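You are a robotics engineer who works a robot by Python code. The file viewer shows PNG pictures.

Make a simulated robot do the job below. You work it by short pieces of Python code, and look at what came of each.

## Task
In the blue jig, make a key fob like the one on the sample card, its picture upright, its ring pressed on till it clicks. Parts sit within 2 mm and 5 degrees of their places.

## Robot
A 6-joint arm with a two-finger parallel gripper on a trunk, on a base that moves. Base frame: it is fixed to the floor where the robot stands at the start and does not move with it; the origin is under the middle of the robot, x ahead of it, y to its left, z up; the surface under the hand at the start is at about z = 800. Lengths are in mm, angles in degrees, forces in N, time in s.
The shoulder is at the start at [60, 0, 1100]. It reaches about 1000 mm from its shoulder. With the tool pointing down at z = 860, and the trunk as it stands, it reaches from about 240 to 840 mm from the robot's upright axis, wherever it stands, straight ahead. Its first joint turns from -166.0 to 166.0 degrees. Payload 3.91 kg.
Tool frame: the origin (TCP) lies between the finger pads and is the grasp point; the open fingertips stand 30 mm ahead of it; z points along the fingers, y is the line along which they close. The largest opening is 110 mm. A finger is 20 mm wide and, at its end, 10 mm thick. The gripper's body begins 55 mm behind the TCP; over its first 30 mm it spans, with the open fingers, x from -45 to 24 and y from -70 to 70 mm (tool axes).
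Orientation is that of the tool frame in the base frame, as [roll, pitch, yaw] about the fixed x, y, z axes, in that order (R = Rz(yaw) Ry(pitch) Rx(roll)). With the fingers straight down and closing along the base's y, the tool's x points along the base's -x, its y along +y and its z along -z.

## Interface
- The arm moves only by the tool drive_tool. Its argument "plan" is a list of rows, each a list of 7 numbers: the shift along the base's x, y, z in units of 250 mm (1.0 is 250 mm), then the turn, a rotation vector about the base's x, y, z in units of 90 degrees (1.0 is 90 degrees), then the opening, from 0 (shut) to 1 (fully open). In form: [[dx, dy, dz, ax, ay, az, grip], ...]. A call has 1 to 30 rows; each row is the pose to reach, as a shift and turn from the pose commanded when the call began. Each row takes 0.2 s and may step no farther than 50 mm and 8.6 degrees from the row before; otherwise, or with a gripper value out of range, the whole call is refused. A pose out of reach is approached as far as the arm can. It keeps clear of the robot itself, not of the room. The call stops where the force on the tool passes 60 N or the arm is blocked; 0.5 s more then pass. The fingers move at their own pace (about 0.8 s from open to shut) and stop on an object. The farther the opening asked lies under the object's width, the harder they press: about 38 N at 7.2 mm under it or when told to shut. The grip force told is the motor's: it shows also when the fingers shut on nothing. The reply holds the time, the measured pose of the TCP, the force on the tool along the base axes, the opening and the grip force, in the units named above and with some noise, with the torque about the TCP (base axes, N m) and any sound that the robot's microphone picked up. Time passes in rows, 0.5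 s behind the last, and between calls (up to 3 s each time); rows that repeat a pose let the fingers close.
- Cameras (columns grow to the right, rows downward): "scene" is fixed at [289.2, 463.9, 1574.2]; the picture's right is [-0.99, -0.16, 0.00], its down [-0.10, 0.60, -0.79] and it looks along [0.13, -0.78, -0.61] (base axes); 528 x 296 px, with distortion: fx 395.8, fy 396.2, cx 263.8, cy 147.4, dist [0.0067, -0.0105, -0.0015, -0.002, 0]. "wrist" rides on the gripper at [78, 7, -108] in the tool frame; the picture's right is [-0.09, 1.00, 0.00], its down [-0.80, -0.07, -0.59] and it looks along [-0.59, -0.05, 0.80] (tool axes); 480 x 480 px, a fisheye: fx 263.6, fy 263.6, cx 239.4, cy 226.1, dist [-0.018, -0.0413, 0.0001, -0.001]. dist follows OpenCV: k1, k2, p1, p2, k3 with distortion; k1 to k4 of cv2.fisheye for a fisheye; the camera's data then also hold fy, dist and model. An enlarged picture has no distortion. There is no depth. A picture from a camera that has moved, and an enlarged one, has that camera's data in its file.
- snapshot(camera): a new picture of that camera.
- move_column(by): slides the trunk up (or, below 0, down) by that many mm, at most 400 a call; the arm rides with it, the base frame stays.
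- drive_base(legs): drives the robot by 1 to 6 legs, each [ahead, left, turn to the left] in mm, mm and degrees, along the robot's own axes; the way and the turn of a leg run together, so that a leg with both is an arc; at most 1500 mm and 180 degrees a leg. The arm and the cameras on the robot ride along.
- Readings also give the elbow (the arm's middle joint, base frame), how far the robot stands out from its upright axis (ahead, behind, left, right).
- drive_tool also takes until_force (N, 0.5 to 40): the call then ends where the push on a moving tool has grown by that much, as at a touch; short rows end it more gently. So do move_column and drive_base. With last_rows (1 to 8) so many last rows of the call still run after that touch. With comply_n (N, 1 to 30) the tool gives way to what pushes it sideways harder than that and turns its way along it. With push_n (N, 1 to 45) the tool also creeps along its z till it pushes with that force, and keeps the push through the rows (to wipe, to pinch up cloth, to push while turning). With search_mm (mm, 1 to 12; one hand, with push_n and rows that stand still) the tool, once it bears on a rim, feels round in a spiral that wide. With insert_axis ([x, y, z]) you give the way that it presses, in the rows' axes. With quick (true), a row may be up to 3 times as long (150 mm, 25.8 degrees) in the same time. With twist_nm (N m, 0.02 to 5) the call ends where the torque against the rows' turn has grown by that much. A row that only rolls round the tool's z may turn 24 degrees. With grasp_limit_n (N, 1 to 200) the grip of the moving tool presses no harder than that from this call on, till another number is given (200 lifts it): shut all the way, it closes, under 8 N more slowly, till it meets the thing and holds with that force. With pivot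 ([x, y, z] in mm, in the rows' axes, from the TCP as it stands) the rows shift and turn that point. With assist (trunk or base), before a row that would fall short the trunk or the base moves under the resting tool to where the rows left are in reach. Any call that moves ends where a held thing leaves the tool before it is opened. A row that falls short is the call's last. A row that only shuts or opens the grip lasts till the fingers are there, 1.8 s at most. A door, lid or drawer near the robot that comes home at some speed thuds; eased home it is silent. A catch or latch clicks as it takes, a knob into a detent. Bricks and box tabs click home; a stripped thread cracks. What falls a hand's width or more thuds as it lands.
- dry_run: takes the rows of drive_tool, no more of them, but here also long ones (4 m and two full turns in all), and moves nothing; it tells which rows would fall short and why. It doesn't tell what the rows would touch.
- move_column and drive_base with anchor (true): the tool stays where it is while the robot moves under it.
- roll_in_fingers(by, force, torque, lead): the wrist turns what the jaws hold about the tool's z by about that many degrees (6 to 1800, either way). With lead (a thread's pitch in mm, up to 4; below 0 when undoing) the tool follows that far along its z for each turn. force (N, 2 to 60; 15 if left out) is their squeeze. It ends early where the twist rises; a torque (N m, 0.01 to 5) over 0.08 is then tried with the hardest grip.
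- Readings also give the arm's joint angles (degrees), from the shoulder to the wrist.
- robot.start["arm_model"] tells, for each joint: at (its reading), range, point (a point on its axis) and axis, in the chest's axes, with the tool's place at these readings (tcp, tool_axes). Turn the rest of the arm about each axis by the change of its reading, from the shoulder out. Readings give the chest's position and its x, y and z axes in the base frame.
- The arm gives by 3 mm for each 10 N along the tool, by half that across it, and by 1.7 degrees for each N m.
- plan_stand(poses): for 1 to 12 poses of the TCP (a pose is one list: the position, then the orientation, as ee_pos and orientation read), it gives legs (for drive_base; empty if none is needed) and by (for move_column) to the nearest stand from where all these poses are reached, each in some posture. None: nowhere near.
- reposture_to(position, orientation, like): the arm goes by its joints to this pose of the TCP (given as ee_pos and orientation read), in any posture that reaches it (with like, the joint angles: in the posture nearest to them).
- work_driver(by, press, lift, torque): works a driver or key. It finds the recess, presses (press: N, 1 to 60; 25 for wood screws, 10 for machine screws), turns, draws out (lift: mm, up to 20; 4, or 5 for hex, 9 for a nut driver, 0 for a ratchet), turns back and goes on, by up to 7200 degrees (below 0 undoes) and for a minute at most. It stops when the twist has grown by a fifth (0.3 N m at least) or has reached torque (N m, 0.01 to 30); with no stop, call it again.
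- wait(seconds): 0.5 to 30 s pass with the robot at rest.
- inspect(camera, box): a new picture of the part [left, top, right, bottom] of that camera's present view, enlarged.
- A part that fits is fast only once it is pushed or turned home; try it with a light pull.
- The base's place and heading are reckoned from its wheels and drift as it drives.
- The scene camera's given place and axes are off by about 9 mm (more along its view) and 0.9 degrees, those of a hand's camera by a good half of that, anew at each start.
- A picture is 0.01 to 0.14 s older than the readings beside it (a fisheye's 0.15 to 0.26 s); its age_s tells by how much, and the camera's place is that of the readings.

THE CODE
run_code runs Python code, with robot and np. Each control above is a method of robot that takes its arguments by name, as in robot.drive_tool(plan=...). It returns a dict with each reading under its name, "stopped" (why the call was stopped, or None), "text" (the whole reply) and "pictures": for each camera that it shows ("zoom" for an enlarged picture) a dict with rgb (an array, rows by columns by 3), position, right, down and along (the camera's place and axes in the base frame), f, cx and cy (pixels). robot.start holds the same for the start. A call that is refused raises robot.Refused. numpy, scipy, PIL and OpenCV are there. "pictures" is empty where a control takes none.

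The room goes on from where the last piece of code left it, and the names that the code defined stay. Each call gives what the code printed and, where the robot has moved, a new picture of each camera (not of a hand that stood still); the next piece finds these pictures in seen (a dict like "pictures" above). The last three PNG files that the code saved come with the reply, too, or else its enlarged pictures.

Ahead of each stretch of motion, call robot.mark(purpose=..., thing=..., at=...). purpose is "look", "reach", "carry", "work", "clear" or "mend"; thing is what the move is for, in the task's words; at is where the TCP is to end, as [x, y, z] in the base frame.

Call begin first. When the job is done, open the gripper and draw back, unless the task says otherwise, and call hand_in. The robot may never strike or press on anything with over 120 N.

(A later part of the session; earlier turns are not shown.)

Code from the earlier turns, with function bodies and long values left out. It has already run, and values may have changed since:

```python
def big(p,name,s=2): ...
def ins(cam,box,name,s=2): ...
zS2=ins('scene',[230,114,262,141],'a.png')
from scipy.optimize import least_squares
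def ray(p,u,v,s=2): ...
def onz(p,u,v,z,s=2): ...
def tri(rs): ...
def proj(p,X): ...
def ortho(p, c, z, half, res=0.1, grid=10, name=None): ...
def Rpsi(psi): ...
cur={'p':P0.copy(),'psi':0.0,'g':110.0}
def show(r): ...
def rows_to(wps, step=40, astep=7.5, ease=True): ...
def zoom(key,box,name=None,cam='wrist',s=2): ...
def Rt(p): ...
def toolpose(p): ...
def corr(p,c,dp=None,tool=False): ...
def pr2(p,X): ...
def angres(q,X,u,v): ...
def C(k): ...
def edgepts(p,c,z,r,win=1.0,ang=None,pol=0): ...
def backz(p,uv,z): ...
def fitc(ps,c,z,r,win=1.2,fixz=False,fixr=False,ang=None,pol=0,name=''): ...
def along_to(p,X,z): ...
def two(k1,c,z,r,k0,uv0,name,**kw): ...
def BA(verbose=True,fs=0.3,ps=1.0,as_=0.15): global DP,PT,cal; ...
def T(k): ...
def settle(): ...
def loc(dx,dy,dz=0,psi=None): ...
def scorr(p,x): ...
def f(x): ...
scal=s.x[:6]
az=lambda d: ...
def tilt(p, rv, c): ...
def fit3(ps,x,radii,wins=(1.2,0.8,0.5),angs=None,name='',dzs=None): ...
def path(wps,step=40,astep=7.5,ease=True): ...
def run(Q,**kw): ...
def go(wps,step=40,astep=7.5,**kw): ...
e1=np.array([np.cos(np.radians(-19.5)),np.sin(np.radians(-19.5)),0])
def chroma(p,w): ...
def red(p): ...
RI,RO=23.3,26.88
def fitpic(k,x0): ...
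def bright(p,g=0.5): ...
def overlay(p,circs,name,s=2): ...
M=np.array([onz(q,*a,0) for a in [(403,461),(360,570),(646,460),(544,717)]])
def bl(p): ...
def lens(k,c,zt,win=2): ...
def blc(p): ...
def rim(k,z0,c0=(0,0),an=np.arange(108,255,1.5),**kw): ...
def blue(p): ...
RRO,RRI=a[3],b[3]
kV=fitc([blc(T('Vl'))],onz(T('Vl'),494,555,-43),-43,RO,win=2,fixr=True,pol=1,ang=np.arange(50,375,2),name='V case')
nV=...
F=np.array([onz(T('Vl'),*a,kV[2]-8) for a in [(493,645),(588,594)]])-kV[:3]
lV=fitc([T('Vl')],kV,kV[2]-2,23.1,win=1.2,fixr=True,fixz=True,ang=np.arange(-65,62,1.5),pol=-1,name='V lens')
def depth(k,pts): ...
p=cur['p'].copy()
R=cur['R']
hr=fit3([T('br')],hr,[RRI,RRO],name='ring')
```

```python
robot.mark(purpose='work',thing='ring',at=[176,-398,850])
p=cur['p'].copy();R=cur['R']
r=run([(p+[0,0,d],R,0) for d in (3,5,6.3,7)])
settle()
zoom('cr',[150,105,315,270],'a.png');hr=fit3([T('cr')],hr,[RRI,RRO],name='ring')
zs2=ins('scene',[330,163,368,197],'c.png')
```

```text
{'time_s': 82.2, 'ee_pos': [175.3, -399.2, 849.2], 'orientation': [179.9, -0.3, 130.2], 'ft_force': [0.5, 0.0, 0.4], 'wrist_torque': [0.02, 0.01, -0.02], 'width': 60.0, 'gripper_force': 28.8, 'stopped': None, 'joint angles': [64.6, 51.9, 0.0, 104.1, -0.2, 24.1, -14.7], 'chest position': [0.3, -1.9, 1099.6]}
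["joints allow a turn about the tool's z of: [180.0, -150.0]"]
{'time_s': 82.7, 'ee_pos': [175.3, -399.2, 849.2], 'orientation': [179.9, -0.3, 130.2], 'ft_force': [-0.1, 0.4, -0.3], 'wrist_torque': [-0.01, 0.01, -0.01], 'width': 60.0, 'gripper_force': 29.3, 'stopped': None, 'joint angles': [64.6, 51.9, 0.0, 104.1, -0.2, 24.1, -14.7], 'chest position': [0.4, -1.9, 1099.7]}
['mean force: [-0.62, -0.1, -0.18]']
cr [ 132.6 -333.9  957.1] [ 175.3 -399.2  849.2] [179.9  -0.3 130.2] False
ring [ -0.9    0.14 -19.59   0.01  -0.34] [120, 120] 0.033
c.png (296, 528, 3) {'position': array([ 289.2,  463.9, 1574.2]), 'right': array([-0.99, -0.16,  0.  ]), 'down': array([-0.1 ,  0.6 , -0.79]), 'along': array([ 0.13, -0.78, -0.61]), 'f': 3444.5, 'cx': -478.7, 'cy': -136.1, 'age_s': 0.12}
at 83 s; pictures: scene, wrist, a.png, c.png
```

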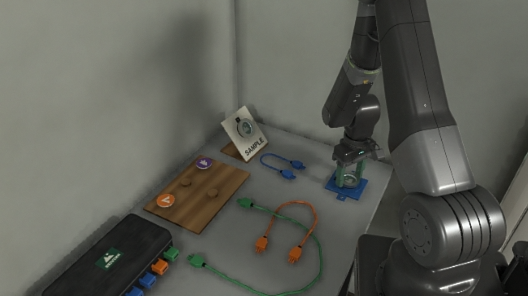

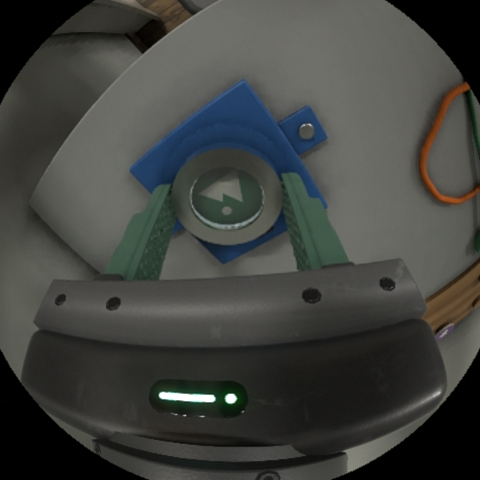

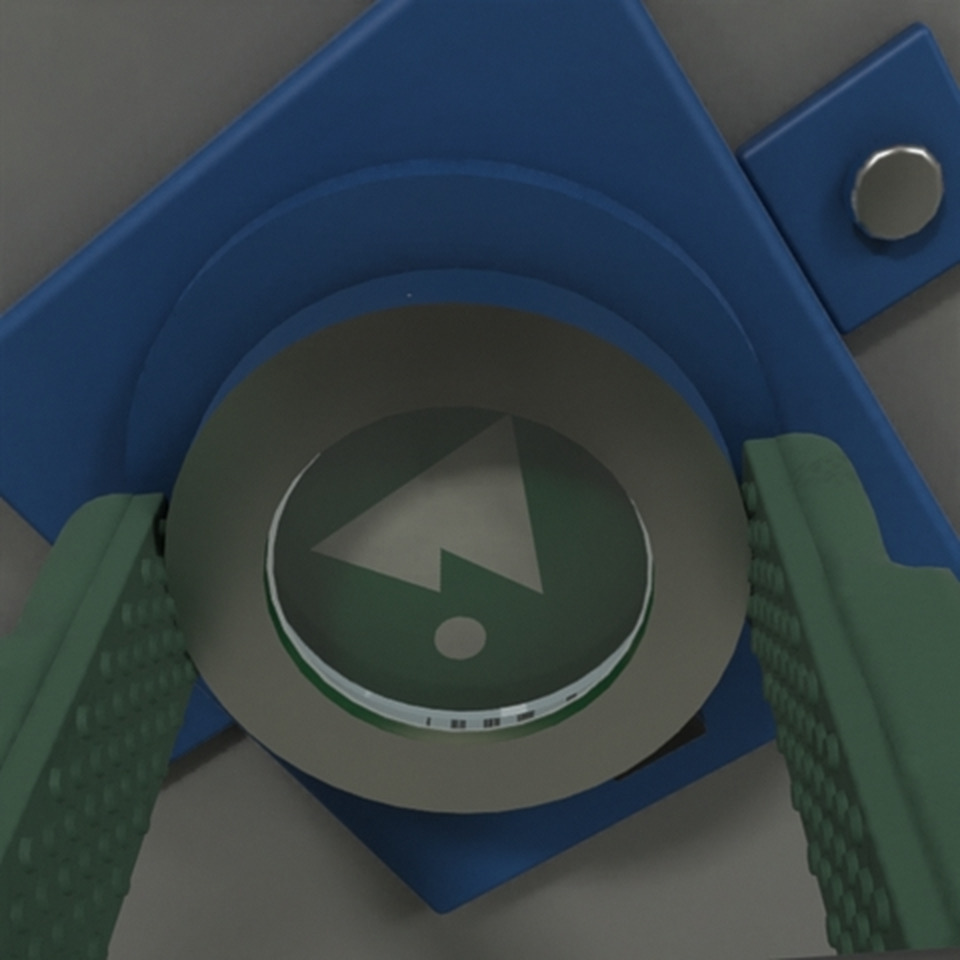

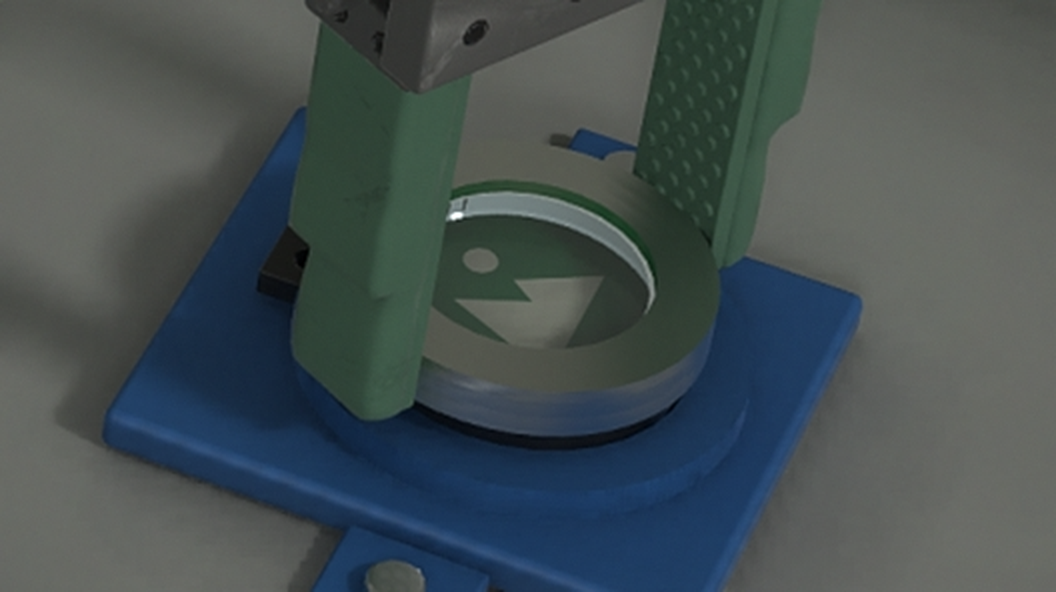

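```python
u=57.2*np.array([np.cos(np.radians(120.4)),np.sin(np.radians(120.4))])
n_=onz(T('cr'),897,193,-34.4-7)[:2]-u+[0.05,0.28];d=n_-hr[:2];print(n_,d)
d=np.clip(d*0.7,-0.9,0.9)
p=cur['p']+loc(d[0],d[1],0);R=cur['R']
robot.mark(purpose='carry',thing='key fob',at=[175.5,-398,847.4])
r=run([(p+[0,0,-z],R,0) for z in (1.0,1.8,2.2)])
robot.mark(purpose='clear',thing='key fob',at=[180,-400,950])
p=cur['p'].copy()
Q=[(p,R,80)]+[(p+[0,0,z],R,80) for z in (6,20,42,68,90,102,106)]
r=run(Q)
settle()
zoom('dr',[175,70,300,195],'a.png')
zs2=ins('scene',[328,163,368,201],'b.png')
```

```text
[-1.69 -0.81] [-0.79 -0.95]
{'time_s': 83.5, 'ee_pos': [175.6, -398.7, 848.4], 'orientation': [179.9, -0.3, 130.2], 'ft_force': [-0.2, 1.5, 1.5], 'wrist_torque': [0.01, -0.01, -0.02], 'width': 60.0, 'gripper_force': 28.7, 'stopped': None, 'joint angles': [64.6, 52.2, 0.0, 103.9, -0.2, 24.0, -14.7], 'chest position': [0.4, -1.7, 1099.7]}
["joints allow a turn about the tool's z of: [180.0, -150.0]"]
{'time_s': 85.8, 'ee_pos': [175.3, -399.4, 954.6], 'orientation': [-179.7, 0.1, 130.2], 'ft_force': [0.1, -0.1, 0.3], 'wrist_torque': [-0.01, 0.0, 0.02], 'width': 80.3, 'gripper_force': 0.1, 'stopped': None, 'joint angles': [64.6, 37.4, 0.0, 103.9, -0.3, 38.4, -14.6], 'chest position': [0.3, -1.5, 1099.7]}
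["joints allow a turn about the tool's z of: [180.0, -150.0]"]
{'time_s': 86.3, 'ee_pos': [175.3, -399.6, 954.3], 'orientation': [-179.7, 0.1, 130.2], 'ft_force': [0.6, 0.7, -0.2], 'wrist_torque': [-0.01, -0.01, 0.01], 'width': 80.3, 'gripper_force': 0.1, 'stopped': None, 'joint angles': [64.6, 37.5, 0.0, 103.9, -0.3, 38.4, -14.6], 'chest position': [0.3, -1.6, 1099.7]}
['mean force: [0.12, -0.14, 0.04]']
dr [ 131.4 -334.9 1060.5] [ 175.3 -399.6  954.3] [-179.7    0.1  130.2] False
b.png (296, 528, 3) {'position': array([ 289.2,  463.9, 1574.2]), 'right': array([-0.99, -0.16,  0.  ]), 'down': array([-0.1 ,  0.6 , -0.79]), 'along': array([ 0.13, -0.78, -0.61]), 'f': 3083.0, 'cx': -392.9, 'cy': -121.9, 'age_s': 0.121}
at 86 s; pictures: scene, wrist, a.png, b.png
```

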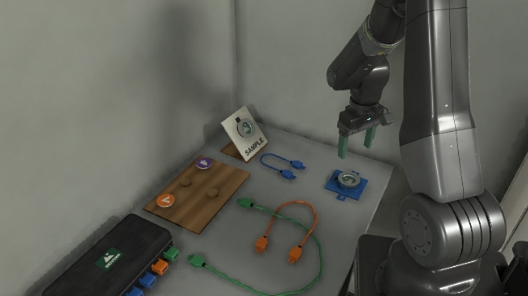

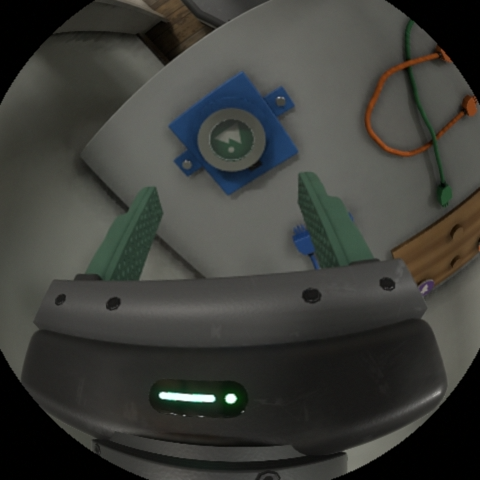

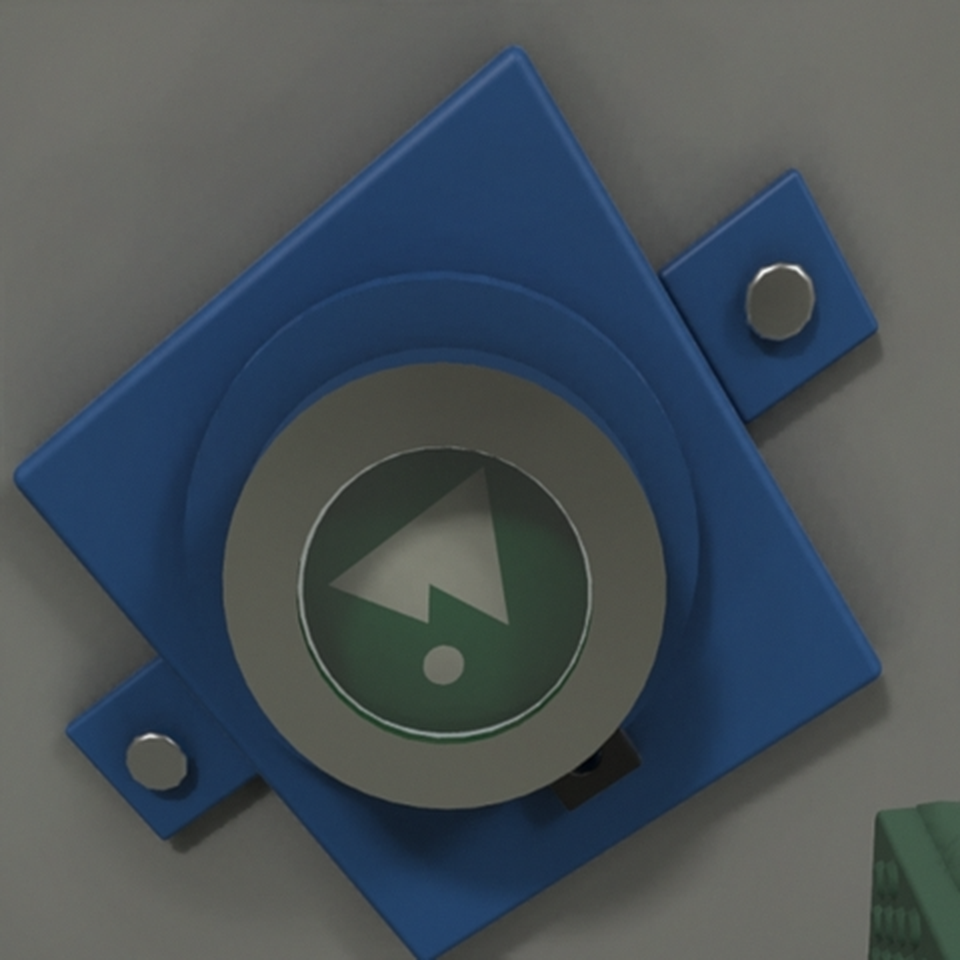

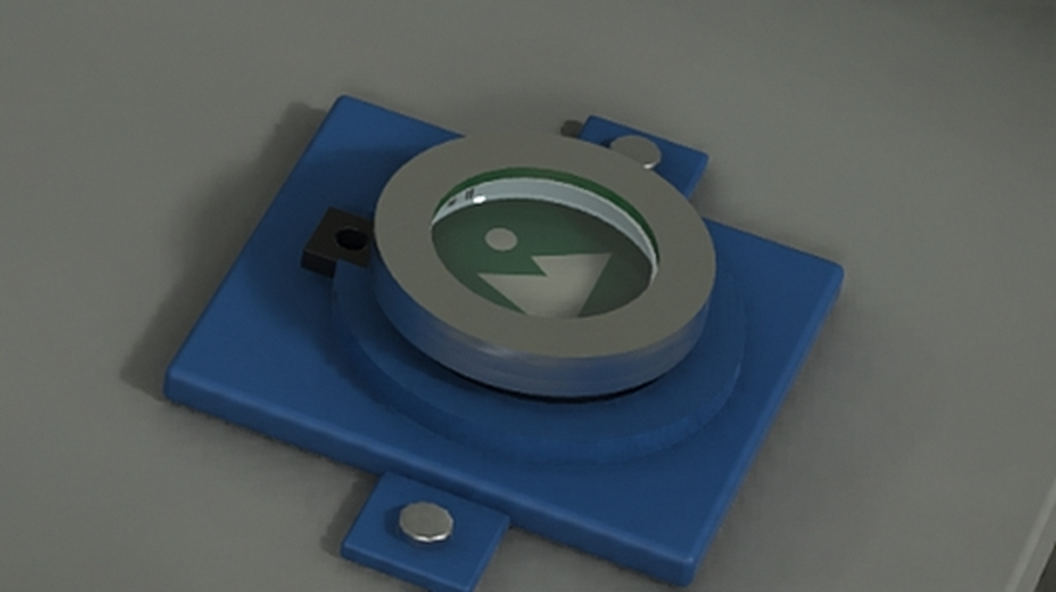

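```python
q=C('dr');rr=fit3([q],[*onz(q,445,593,828),0,0],[RRO],wins=(1.5,1,0.6),name='ring')
rr=fitc([q],rr,rr[2],RRO,fixr=True,name='ring level');z=rr[2]
sA=onz(q,780,301,z-20);sB=onz(q,156,762,z-20);print('screws',np.linalg.norm(sA-sB),'ring-nest',(rr[:3]-(sA+sB)/2)[:2],'jig dir',az(sA-sB)-90)
N=np.array([onz(q,*a,z-11) for a in [(443,665),(510,626),(327,584),(484,467)]])
def centre(N):
    a=(M[:,0]+1j*M[:,1])[:len(N)];b=N[:,0]+1j*N[:,1];k=((b-b.mean())*np.conj(a-a.mean())).sum()/(abs(a-a.mean())**2).sum();c=b.mean()-k*a.mean();return np.array([c.real,c.imag]),abs(k),np.degrees(np.angle(k))+246.5
c,k,d=centre(N);print('pic',c-rr[:2],k,d-360,'tab',az(onz(q,642,763,z-15)+onz(q,570,812,z-15)-2*rr[:3]))
# ring top over tab top: own fob and sample, both by the scene camera
q=scorr(zs2,scal);r2=fitc([q],onz(q,545,241,828),828,RRO,win=2,fixz=True,ang=np.arange(-10,190,2),name='scene ring')
for t in (13,14,15,16): print('own',t,(onz(q,351,238,828-t)[:2]-35.1*np.array([np.cos(np.radians(-19.3)),np.sin(np.radians(-19.3))])-r2[:2]))
for t in (10,11,12): print('own pic',t,centre(np.array([onz(q,*a,828-t) for a in [(501,239),(476,273),(613,252)]]))[0]-r2[:2])
q=scorr(zS2,scal);c0=tri([ray(q,557,298),ray(C('0S'),186,489)])[0]
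e2=np.array([-e1[1],e1[0],0])
pts=np.array([(520,89),(728,350),(600,508),(386,245),(420,135),(660,178),(697,462),(455,425)])/2.
s=least_squares(lambda y:np.linalg.norm(backz(tilt(q,-y[3]*e2,y),pts,0)[:,:2],axis=1)-RRO,[*c0,45]);print(s.x,s.fun)
qq=tilt(q,-s.x[3]*e2,s.x)
for t in (13,14,15,16): print('sample',t,onz(qq,361,118,-t)[:2]-35.1*e1[:2])
for t in (10,11,12): print('sample pic',t,centre(np.array([onz(qq,*a,-t) for a in [(510,233),(462,266),(609,324)]])))
```

```text
ring [ 176.02 -397.64  828.32    0.12    0.13] [120] 0.027
ring level [ 176.03 -397.66  828.22   30.31] n [120] med 0.029
screws 112.96622836563938 ring-nest [ 1.22 -0.8 ] jig dir -19.516045538816343
pic [-0.08 -0.53] 0.9967984380791268 -19.46756957801705 tab -19.00259408673255
scene ring [ 175.94 -398.62  828.     30.6 ] n [100] med 0.031
own 13 [0.28 2.25]
own 14 [0.18 1.11]
own 15 [ 0.08 -0.03]
own 16 [-0.01 -1.17]
own pic 10 [-0.57 -0.54]
own pic 11 [-0.71 -1.67]
own pic 12 [-0.85 -2.8 ]
[ 487.65 -494.99  897.82   48.96] [ 0.29  0.17 -0.07  0.08 -0.25 -0.24 -0.04  0.05]
sample 13 [-0.78 -1.74]
sample 14 [-1.27 -2.61]
sample 15 [-1.75 -3.48]
sample 16 [-2.24 -4.36]
sample pic 10 (array([-0.54, -1.71]), np.float64(0.9856464629407411), np.float64(338.4260883910127))
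sample pic 11 (array([-1.07, -2.57]), np.float64(0.9868126569173491), np.float64(338.42608839101274))
sample pic 12 (array([-1.6 , -3.43]), np.float64(0.9879788508939553), np.float64(338.4260883910126))
at 86 s; pictures: none, as the robot has not moved
```

Request:
hand_in()

```text
Handed in.
```

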